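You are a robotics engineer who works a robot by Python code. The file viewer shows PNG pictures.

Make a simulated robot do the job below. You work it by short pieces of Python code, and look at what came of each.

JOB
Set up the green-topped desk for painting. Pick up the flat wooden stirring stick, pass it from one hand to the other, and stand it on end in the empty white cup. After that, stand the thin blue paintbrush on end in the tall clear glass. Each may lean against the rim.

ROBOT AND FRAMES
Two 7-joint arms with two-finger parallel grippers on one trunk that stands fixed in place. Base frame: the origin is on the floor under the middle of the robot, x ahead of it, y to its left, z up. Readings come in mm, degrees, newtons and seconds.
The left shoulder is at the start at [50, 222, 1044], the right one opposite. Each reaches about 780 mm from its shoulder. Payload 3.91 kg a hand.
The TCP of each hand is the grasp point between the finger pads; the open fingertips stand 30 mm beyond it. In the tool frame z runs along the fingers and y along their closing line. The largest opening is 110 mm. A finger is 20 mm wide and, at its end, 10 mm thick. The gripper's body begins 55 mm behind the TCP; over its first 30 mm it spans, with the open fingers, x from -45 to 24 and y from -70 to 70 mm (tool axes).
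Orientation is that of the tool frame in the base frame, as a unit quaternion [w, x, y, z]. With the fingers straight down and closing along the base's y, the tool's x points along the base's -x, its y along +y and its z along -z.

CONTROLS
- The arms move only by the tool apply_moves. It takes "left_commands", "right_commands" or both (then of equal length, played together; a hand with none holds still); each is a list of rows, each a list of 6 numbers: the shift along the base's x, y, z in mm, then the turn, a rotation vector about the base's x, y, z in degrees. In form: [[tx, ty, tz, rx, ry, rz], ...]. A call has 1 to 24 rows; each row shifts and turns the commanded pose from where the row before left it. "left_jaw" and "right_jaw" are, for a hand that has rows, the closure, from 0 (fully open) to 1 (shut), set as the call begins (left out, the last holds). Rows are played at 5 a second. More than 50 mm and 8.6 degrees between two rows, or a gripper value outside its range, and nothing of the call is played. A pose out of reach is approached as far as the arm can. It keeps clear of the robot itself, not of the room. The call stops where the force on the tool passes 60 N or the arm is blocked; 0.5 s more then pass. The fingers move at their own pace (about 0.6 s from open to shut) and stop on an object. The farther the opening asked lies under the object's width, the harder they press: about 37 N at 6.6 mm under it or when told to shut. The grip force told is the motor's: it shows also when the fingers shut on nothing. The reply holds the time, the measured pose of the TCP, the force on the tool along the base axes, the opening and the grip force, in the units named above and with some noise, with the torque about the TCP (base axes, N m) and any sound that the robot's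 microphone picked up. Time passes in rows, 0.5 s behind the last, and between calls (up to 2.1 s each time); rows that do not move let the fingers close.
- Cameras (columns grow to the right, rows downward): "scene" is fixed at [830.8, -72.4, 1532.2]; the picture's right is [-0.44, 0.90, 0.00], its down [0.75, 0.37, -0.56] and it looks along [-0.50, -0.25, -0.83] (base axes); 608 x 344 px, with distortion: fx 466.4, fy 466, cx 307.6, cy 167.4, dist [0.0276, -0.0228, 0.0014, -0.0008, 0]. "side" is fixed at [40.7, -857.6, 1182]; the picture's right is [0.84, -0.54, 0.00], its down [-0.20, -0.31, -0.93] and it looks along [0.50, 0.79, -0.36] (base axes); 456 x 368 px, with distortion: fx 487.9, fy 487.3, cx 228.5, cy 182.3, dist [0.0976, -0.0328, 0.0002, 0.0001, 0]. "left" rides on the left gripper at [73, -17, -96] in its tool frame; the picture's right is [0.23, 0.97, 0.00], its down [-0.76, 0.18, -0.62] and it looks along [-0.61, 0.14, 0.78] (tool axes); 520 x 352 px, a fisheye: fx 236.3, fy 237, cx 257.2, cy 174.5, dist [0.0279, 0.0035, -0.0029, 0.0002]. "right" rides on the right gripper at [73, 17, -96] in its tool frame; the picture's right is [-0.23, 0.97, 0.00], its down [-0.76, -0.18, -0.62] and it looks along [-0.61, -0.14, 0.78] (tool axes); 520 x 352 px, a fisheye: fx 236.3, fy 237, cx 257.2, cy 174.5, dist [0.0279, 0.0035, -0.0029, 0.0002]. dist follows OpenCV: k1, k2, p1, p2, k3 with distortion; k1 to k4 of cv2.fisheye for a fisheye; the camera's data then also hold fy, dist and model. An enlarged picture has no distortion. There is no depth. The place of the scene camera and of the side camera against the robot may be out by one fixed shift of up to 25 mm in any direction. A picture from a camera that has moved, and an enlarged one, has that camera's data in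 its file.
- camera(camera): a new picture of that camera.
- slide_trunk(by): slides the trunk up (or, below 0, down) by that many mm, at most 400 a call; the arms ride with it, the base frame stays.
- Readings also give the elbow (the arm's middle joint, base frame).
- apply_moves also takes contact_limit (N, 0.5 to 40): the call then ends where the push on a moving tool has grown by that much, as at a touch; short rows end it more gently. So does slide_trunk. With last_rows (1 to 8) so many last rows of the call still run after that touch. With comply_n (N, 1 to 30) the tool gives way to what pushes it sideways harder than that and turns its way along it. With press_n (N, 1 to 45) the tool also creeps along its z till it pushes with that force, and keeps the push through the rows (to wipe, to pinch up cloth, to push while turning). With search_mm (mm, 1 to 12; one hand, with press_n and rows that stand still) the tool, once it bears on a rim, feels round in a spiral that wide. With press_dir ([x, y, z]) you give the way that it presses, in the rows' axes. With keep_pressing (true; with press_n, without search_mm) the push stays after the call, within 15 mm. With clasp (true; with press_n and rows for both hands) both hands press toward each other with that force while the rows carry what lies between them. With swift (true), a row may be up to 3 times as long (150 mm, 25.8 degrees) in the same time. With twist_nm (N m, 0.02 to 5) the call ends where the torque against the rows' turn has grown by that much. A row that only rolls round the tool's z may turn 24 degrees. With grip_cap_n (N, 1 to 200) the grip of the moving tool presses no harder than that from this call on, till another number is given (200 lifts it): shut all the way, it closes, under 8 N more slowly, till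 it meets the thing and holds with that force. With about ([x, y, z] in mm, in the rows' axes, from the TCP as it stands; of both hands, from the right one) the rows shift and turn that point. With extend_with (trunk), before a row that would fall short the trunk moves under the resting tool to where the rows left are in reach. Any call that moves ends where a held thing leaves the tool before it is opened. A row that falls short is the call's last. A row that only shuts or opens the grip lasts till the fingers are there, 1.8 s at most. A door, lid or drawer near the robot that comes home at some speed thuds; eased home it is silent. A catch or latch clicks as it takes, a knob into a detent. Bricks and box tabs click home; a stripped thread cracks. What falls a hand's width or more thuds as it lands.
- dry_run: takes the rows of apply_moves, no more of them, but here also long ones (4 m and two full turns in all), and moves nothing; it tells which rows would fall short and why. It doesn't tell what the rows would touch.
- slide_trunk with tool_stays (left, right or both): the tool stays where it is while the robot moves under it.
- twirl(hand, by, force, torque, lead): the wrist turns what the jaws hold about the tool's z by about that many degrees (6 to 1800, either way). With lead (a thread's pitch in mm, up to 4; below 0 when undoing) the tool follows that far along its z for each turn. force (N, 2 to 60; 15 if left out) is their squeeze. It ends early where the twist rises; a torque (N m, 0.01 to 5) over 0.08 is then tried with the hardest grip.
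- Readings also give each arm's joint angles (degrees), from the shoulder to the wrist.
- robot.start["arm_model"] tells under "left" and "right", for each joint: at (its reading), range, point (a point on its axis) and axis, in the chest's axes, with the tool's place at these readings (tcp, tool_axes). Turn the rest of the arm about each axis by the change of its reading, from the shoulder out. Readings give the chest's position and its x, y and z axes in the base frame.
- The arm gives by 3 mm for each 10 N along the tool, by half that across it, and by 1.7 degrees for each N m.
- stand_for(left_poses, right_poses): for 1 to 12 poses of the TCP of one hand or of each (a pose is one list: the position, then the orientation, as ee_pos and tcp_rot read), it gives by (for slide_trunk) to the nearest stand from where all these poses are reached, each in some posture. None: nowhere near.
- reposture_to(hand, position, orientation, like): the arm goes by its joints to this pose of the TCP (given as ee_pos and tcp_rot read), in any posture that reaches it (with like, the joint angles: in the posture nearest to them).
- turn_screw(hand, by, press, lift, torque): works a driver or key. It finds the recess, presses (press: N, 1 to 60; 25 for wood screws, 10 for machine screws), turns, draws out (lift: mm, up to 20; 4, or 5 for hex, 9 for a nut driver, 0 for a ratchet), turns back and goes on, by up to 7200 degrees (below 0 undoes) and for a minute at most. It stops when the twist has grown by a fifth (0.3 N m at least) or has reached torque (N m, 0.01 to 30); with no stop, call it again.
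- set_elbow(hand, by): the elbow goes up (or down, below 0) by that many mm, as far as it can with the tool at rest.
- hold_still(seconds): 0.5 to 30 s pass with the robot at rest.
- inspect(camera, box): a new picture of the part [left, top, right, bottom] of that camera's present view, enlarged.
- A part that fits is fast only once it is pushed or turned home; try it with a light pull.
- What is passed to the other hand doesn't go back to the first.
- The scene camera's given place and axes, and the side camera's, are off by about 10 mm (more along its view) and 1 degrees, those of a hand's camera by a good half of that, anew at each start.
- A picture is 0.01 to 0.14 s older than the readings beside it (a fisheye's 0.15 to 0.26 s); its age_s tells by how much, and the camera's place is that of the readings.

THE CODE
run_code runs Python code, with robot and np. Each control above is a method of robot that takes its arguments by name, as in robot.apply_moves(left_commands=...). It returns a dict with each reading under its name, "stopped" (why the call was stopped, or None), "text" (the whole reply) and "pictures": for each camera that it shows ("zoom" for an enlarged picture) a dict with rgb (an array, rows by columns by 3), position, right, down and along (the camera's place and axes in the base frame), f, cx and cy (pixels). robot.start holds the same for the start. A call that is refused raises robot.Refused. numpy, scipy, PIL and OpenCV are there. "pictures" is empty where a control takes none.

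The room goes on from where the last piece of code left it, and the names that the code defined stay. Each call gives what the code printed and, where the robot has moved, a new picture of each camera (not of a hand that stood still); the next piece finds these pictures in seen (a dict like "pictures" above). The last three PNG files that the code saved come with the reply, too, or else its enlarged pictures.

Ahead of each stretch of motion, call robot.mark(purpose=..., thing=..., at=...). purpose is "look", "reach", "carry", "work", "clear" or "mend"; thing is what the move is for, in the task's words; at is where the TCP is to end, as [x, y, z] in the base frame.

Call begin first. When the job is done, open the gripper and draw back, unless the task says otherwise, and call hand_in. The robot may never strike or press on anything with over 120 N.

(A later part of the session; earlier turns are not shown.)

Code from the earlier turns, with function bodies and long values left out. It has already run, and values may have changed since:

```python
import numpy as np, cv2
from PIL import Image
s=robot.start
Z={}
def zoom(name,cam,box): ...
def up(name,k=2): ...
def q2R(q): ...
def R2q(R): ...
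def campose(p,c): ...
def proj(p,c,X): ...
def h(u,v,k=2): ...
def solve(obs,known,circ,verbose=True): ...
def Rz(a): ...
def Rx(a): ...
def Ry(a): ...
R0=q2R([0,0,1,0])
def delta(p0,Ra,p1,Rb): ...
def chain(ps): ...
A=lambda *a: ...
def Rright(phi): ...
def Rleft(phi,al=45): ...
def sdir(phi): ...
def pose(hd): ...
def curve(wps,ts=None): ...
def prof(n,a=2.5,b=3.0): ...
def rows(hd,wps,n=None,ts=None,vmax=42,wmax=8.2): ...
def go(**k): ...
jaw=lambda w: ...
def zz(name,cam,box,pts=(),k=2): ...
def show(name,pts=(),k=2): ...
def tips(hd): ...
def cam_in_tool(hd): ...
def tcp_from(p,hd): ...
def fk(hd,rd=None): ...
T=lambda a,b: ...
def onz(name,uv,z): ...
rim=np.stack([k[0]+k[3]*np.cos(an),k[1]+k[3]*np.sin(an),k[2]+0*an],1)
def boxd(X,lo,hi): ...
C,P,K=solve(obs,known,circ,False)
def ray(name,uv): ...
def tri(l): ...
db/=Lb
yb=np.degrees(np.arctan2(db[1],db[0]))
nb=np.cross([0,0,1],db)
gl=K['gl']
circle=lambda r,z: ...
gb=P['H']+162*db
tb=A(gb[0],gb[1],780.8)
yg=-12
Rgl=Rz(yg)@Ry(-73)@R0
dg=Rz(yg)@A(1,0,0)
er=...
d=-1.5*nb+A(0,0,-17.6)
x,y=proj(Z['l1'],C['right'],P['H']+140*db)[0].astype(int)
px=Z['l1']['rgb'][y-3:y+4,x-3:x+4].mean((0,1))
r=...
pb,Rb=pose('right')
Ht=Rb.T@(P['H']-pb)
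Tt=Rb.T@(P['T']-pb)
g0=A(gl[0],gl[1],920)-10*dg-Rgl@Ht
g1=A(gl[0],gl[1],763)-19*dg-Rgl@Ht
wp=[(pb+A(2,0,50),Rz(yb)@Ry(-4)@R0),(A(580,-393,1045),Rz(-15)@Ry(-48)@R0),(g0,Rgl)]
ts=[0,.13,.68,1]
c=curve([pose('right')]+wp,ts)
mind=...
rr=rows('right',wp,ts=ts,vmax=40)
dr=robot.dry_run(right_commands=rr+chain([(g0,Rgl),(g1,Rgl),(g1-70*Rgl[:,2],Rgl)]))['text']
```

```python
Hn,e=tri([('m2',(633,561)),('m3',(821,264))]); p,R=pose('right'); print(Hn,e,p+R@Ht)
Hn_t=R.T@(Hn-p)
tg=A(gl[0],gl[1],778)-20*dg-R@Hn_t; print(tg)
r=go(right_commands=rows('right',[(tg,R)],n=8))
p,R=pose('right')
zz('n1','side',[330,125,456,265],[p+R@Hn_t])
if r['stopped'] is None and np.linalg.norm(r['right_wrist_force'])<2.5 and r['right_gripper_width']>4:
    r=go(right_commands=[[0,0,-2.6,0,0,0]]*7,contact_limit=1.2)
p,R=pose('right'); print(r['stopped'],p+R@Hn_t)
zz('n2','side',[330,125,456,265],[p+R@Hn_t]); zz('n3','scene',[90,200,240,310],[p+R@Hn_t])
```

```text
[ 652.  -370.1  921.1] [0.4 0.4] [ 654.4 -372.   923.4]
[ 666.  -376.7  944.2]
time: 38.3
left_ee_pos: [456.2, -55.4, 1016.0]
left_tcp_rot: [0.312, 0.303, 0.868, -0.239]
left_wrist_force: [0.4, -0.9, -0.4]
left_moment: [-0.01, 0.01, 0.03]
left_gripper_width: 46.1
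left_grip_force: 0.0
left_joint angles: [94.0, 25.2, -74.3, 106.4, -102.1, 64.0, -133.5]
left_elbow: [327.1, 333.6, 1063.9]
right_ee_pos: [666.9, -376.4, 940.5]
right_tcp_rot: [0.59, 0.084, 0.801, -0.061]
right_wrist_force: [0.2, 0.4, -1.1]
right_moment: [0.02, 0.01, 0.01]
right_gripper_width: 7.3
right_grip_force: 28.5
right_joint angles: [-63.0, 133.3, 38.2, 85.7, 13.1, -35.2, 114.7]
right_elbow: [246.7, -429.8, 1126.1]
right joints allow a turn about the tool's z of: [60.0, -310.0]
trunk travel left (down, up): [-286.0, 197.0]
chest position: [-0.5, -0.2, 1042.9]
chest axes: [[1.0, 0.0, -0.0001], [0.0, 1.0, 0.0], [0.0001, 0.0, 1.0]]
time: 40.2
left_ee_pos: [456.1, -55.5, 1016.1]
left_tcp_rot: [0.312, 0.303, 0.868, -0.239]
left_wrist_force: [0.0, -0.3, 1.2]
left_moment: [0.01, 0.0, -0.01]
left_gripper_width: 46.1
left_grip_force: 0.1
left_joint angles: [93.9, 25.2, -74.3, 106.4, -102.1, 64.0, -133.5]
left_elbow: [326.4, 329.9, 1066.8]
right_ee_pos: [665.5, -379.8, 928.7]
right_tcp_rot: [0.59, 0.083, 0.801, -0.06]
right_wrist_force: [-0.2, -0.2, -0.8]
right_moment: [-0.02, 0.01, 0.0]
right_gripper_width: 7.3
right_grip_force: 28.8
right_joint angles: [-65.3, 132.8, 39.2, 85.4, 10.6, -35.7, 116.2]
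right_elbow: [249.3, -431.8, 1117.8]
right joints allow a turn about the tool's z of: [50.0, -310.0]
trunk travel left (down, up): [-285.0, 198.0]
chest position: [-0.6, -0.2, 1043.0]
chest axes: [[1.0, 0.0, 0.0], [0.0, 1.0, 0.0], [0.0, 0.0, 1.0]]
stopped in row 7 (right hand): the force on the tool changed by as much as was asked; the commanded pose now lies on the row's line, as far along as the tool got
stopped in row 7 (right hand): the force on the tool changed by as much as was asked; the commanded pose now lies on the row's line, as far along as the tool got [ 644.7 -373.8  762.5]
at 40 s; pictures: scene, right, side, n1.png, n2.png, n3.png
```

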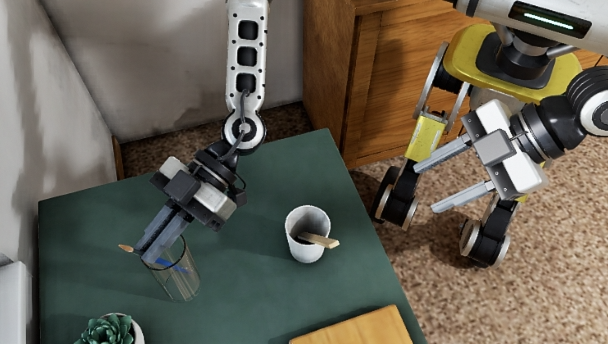

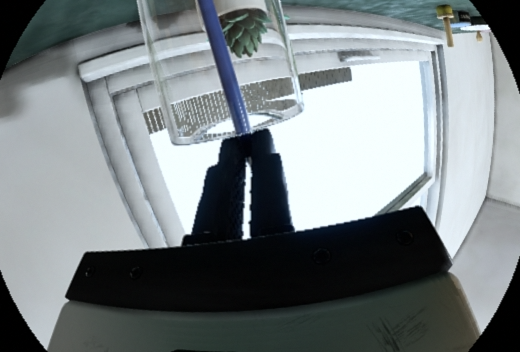

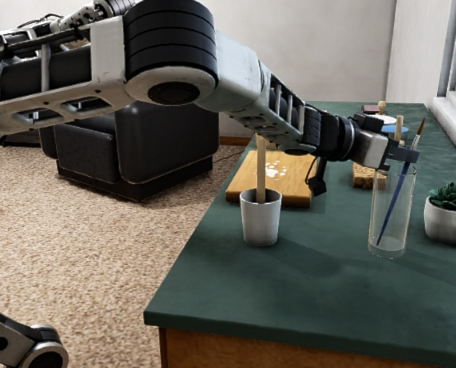

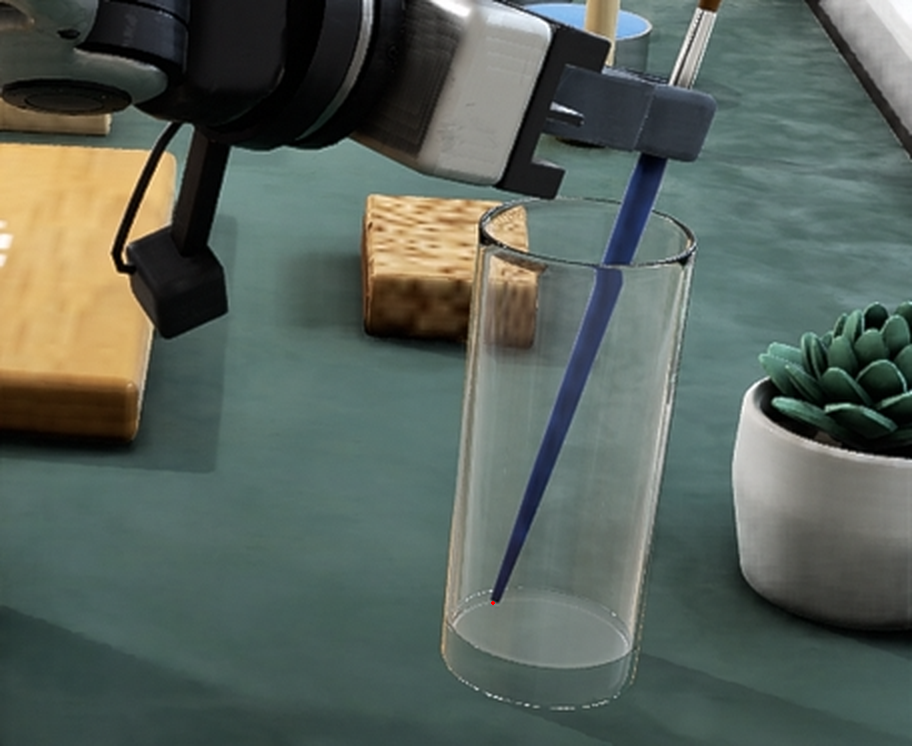

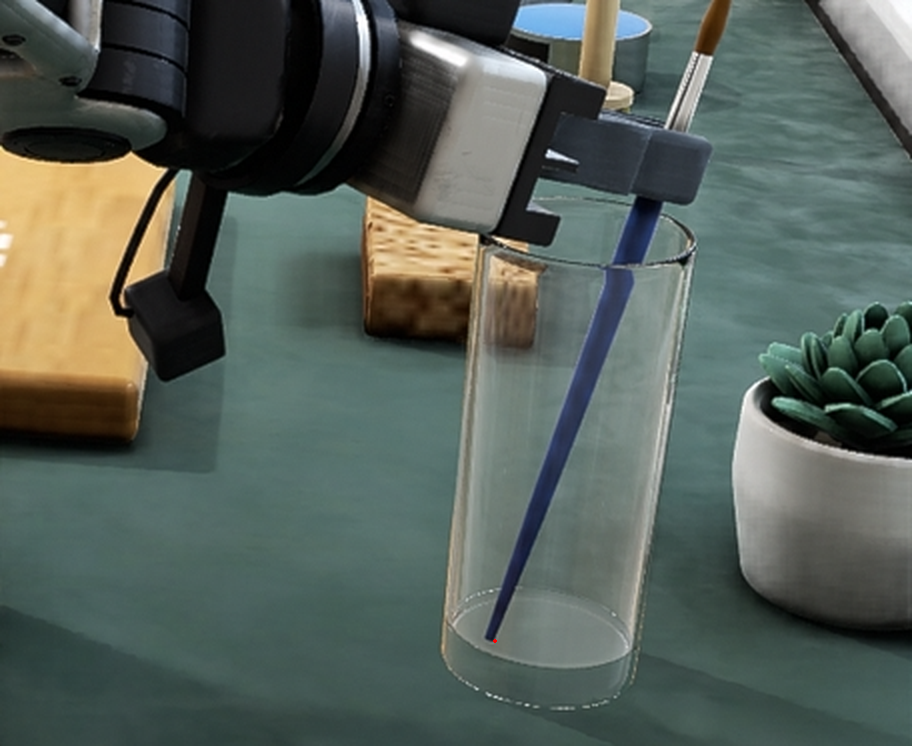

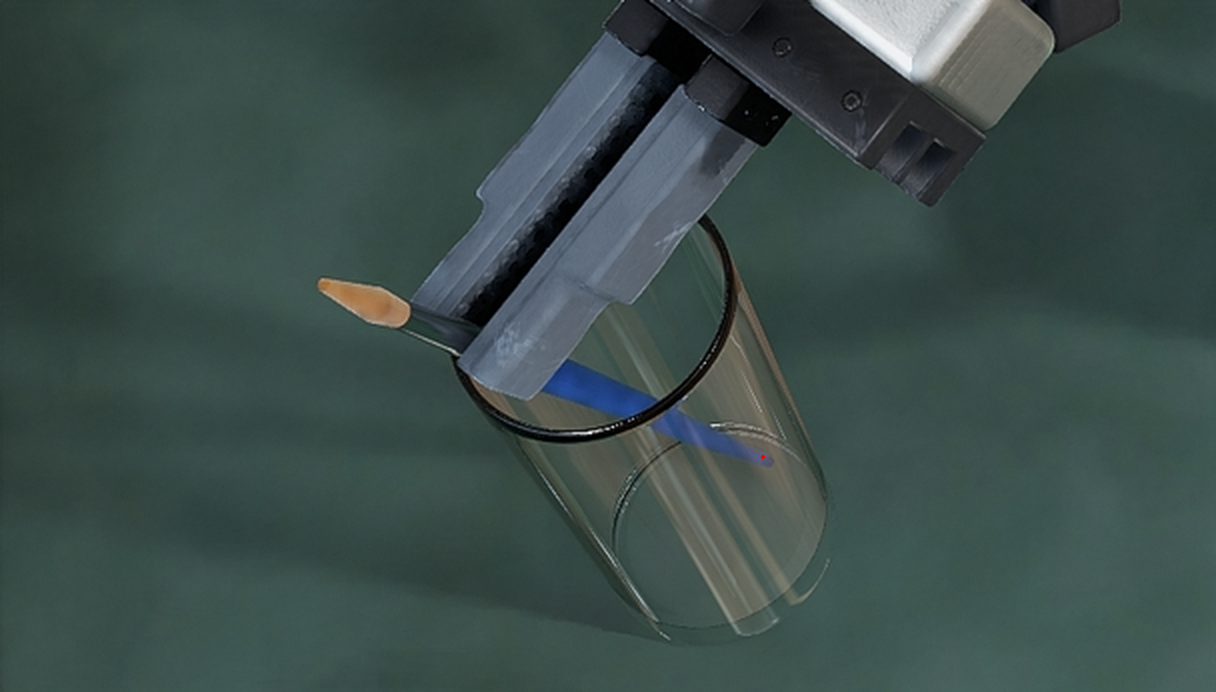

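```python
p,R=pose('right'); te=p-130*dg+A(0,0,80)
rr=[[0]*6]*3+rows('right',[(p-45*R[:,2]+A(0,0,8),R),(te,R)],n=8,ts=[0,.33,1])
dr=robot.dry_run(right_commands=rr)['text']; print(dr)
if dr.startswith('every'):
    robot.mark(purpose='clear',thing='thin blue paintbrush',at=[float(x) for x in te])
    go(right_commands=rr,right_jaw=0.0)
zz('o1','side',[220,100,456,275],circle(32,gl[2])+list(rim[::20])); zz('o2','scene',[90,180,370,330],circle(32,gl[2])+list(rim[::20]))
a=robot.camera(camera='side')['pictures']['side']['rgb']; b=s['pictures']['side']['rgb']
Image.fromarray(np.hstack([b[80:340,130:],a[80:340,130:]])).resize((1304,520),Image.LANCZOS).save('cmp.png')
```

```text
every row is in reach
time: 43.5
left_ee_pos: [456.1, -55.5, 1016.1]
left_tcp_rot: [0.312, 0.303, 0.868, -0.239]
left_wrist_force: [-0.3, 0.2, 1.0]
left_moment: [0.01, 0.02, 0.01]
left_gripper_width: 46.1
left_grip_force: 0.1
left_joint angles: [93.9, 25.2, -74.3, 106.4, -102.1, 64.0, -133.6]
left_elbow: [326.0, 333.2, 1065.7]
right_ee_pos: [540.0, -351.0, 1006.6]
right_tcp_rot: [0.594, 0.084, 0.798, -0.062]
right_wrist_force: [-0.1, -0.4, -0.2]
right_moment: [-0.05, -0.02, 0.0]
right_gripper_width: 109.9
right_grip_force: 0.1
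right_joint angles: [-33.3, 118.0, 25.8, 120.7, 20.8, -51.0, 103.0]
right_elbow: [147.6, -480.5, 1154.9]
right joints allow a turn about the tool's z of: [90.0, -310.0]
trunk travel left (down, up): [-285.0, 198.0]
chest position: [-0.7, -0.3, 1043.1]
chest axes: [[1.0, 0.0, 0.0001], [0.0, 1.0, 0.0001], [-0.0001, -0.0001, 1.0]]
at 43 s; pictures: scene, right, side, o1.png, o2.png, cmp.png
```

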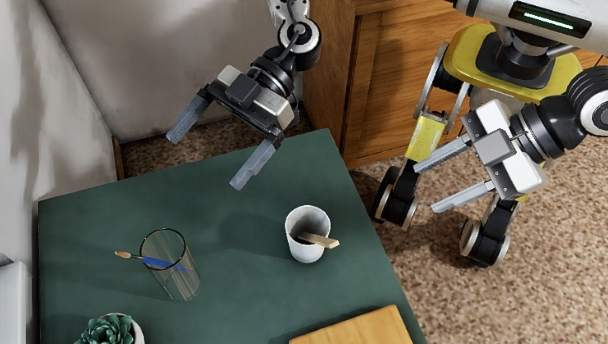

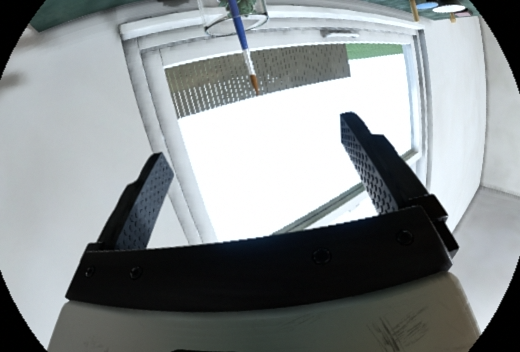

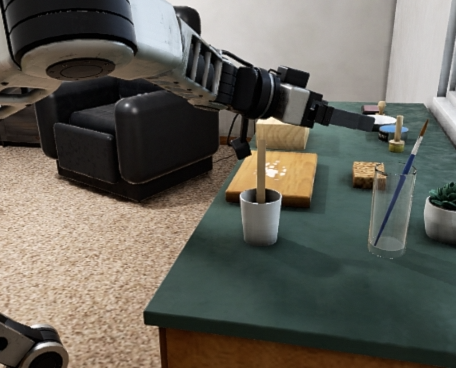

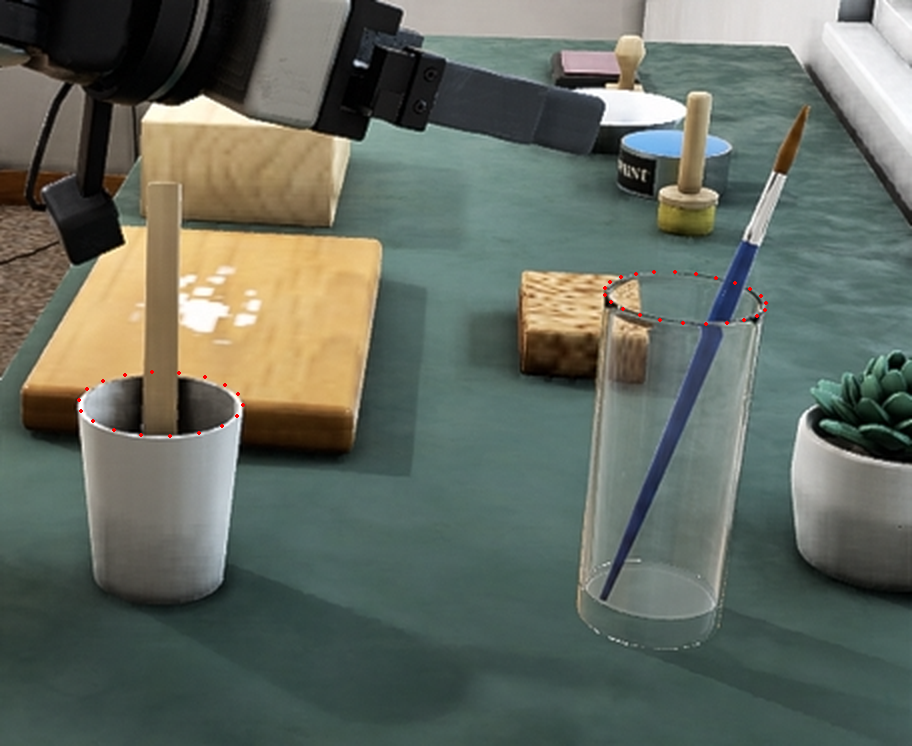

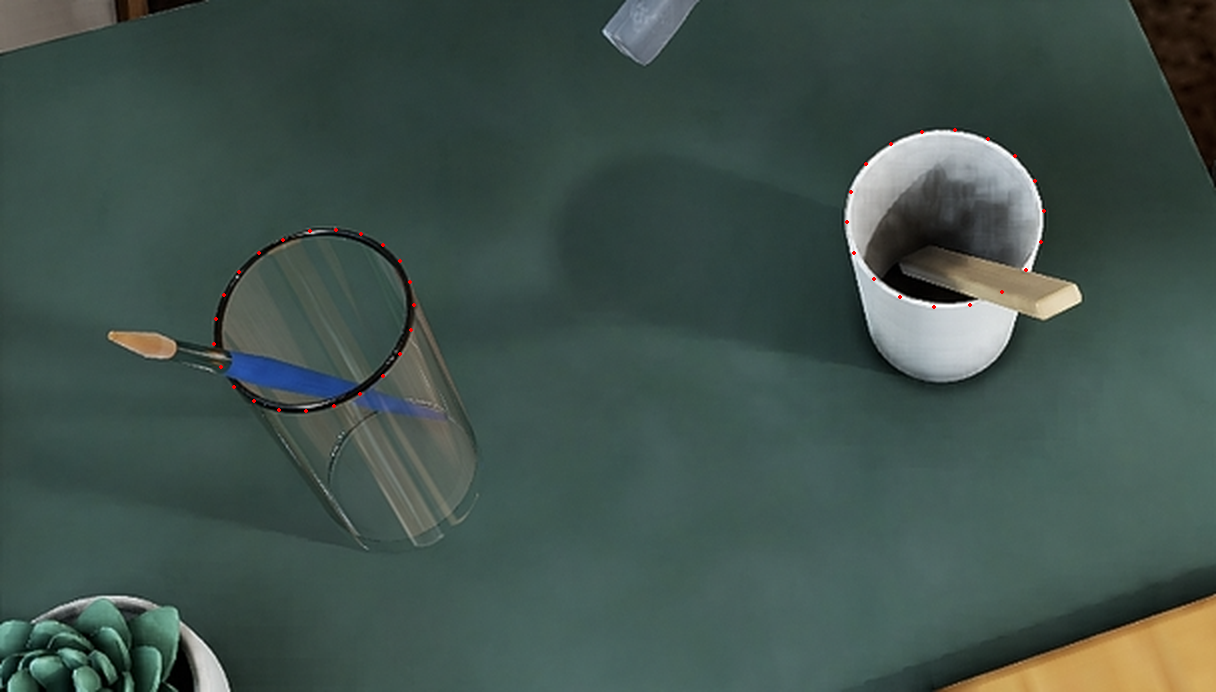

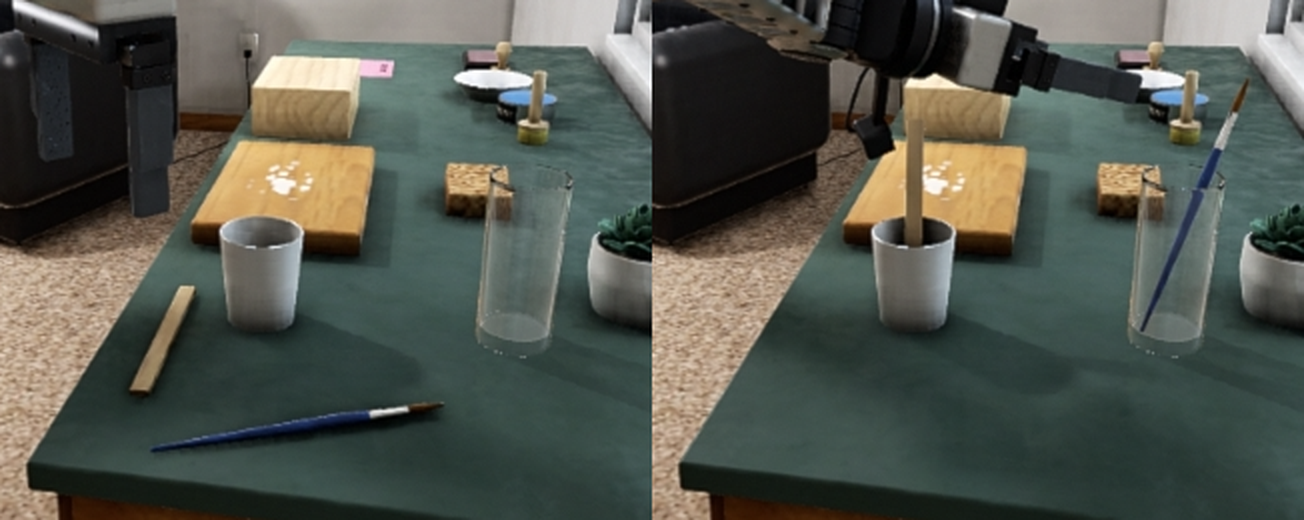

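Request:
hand_in()

```text
Handed in.
```

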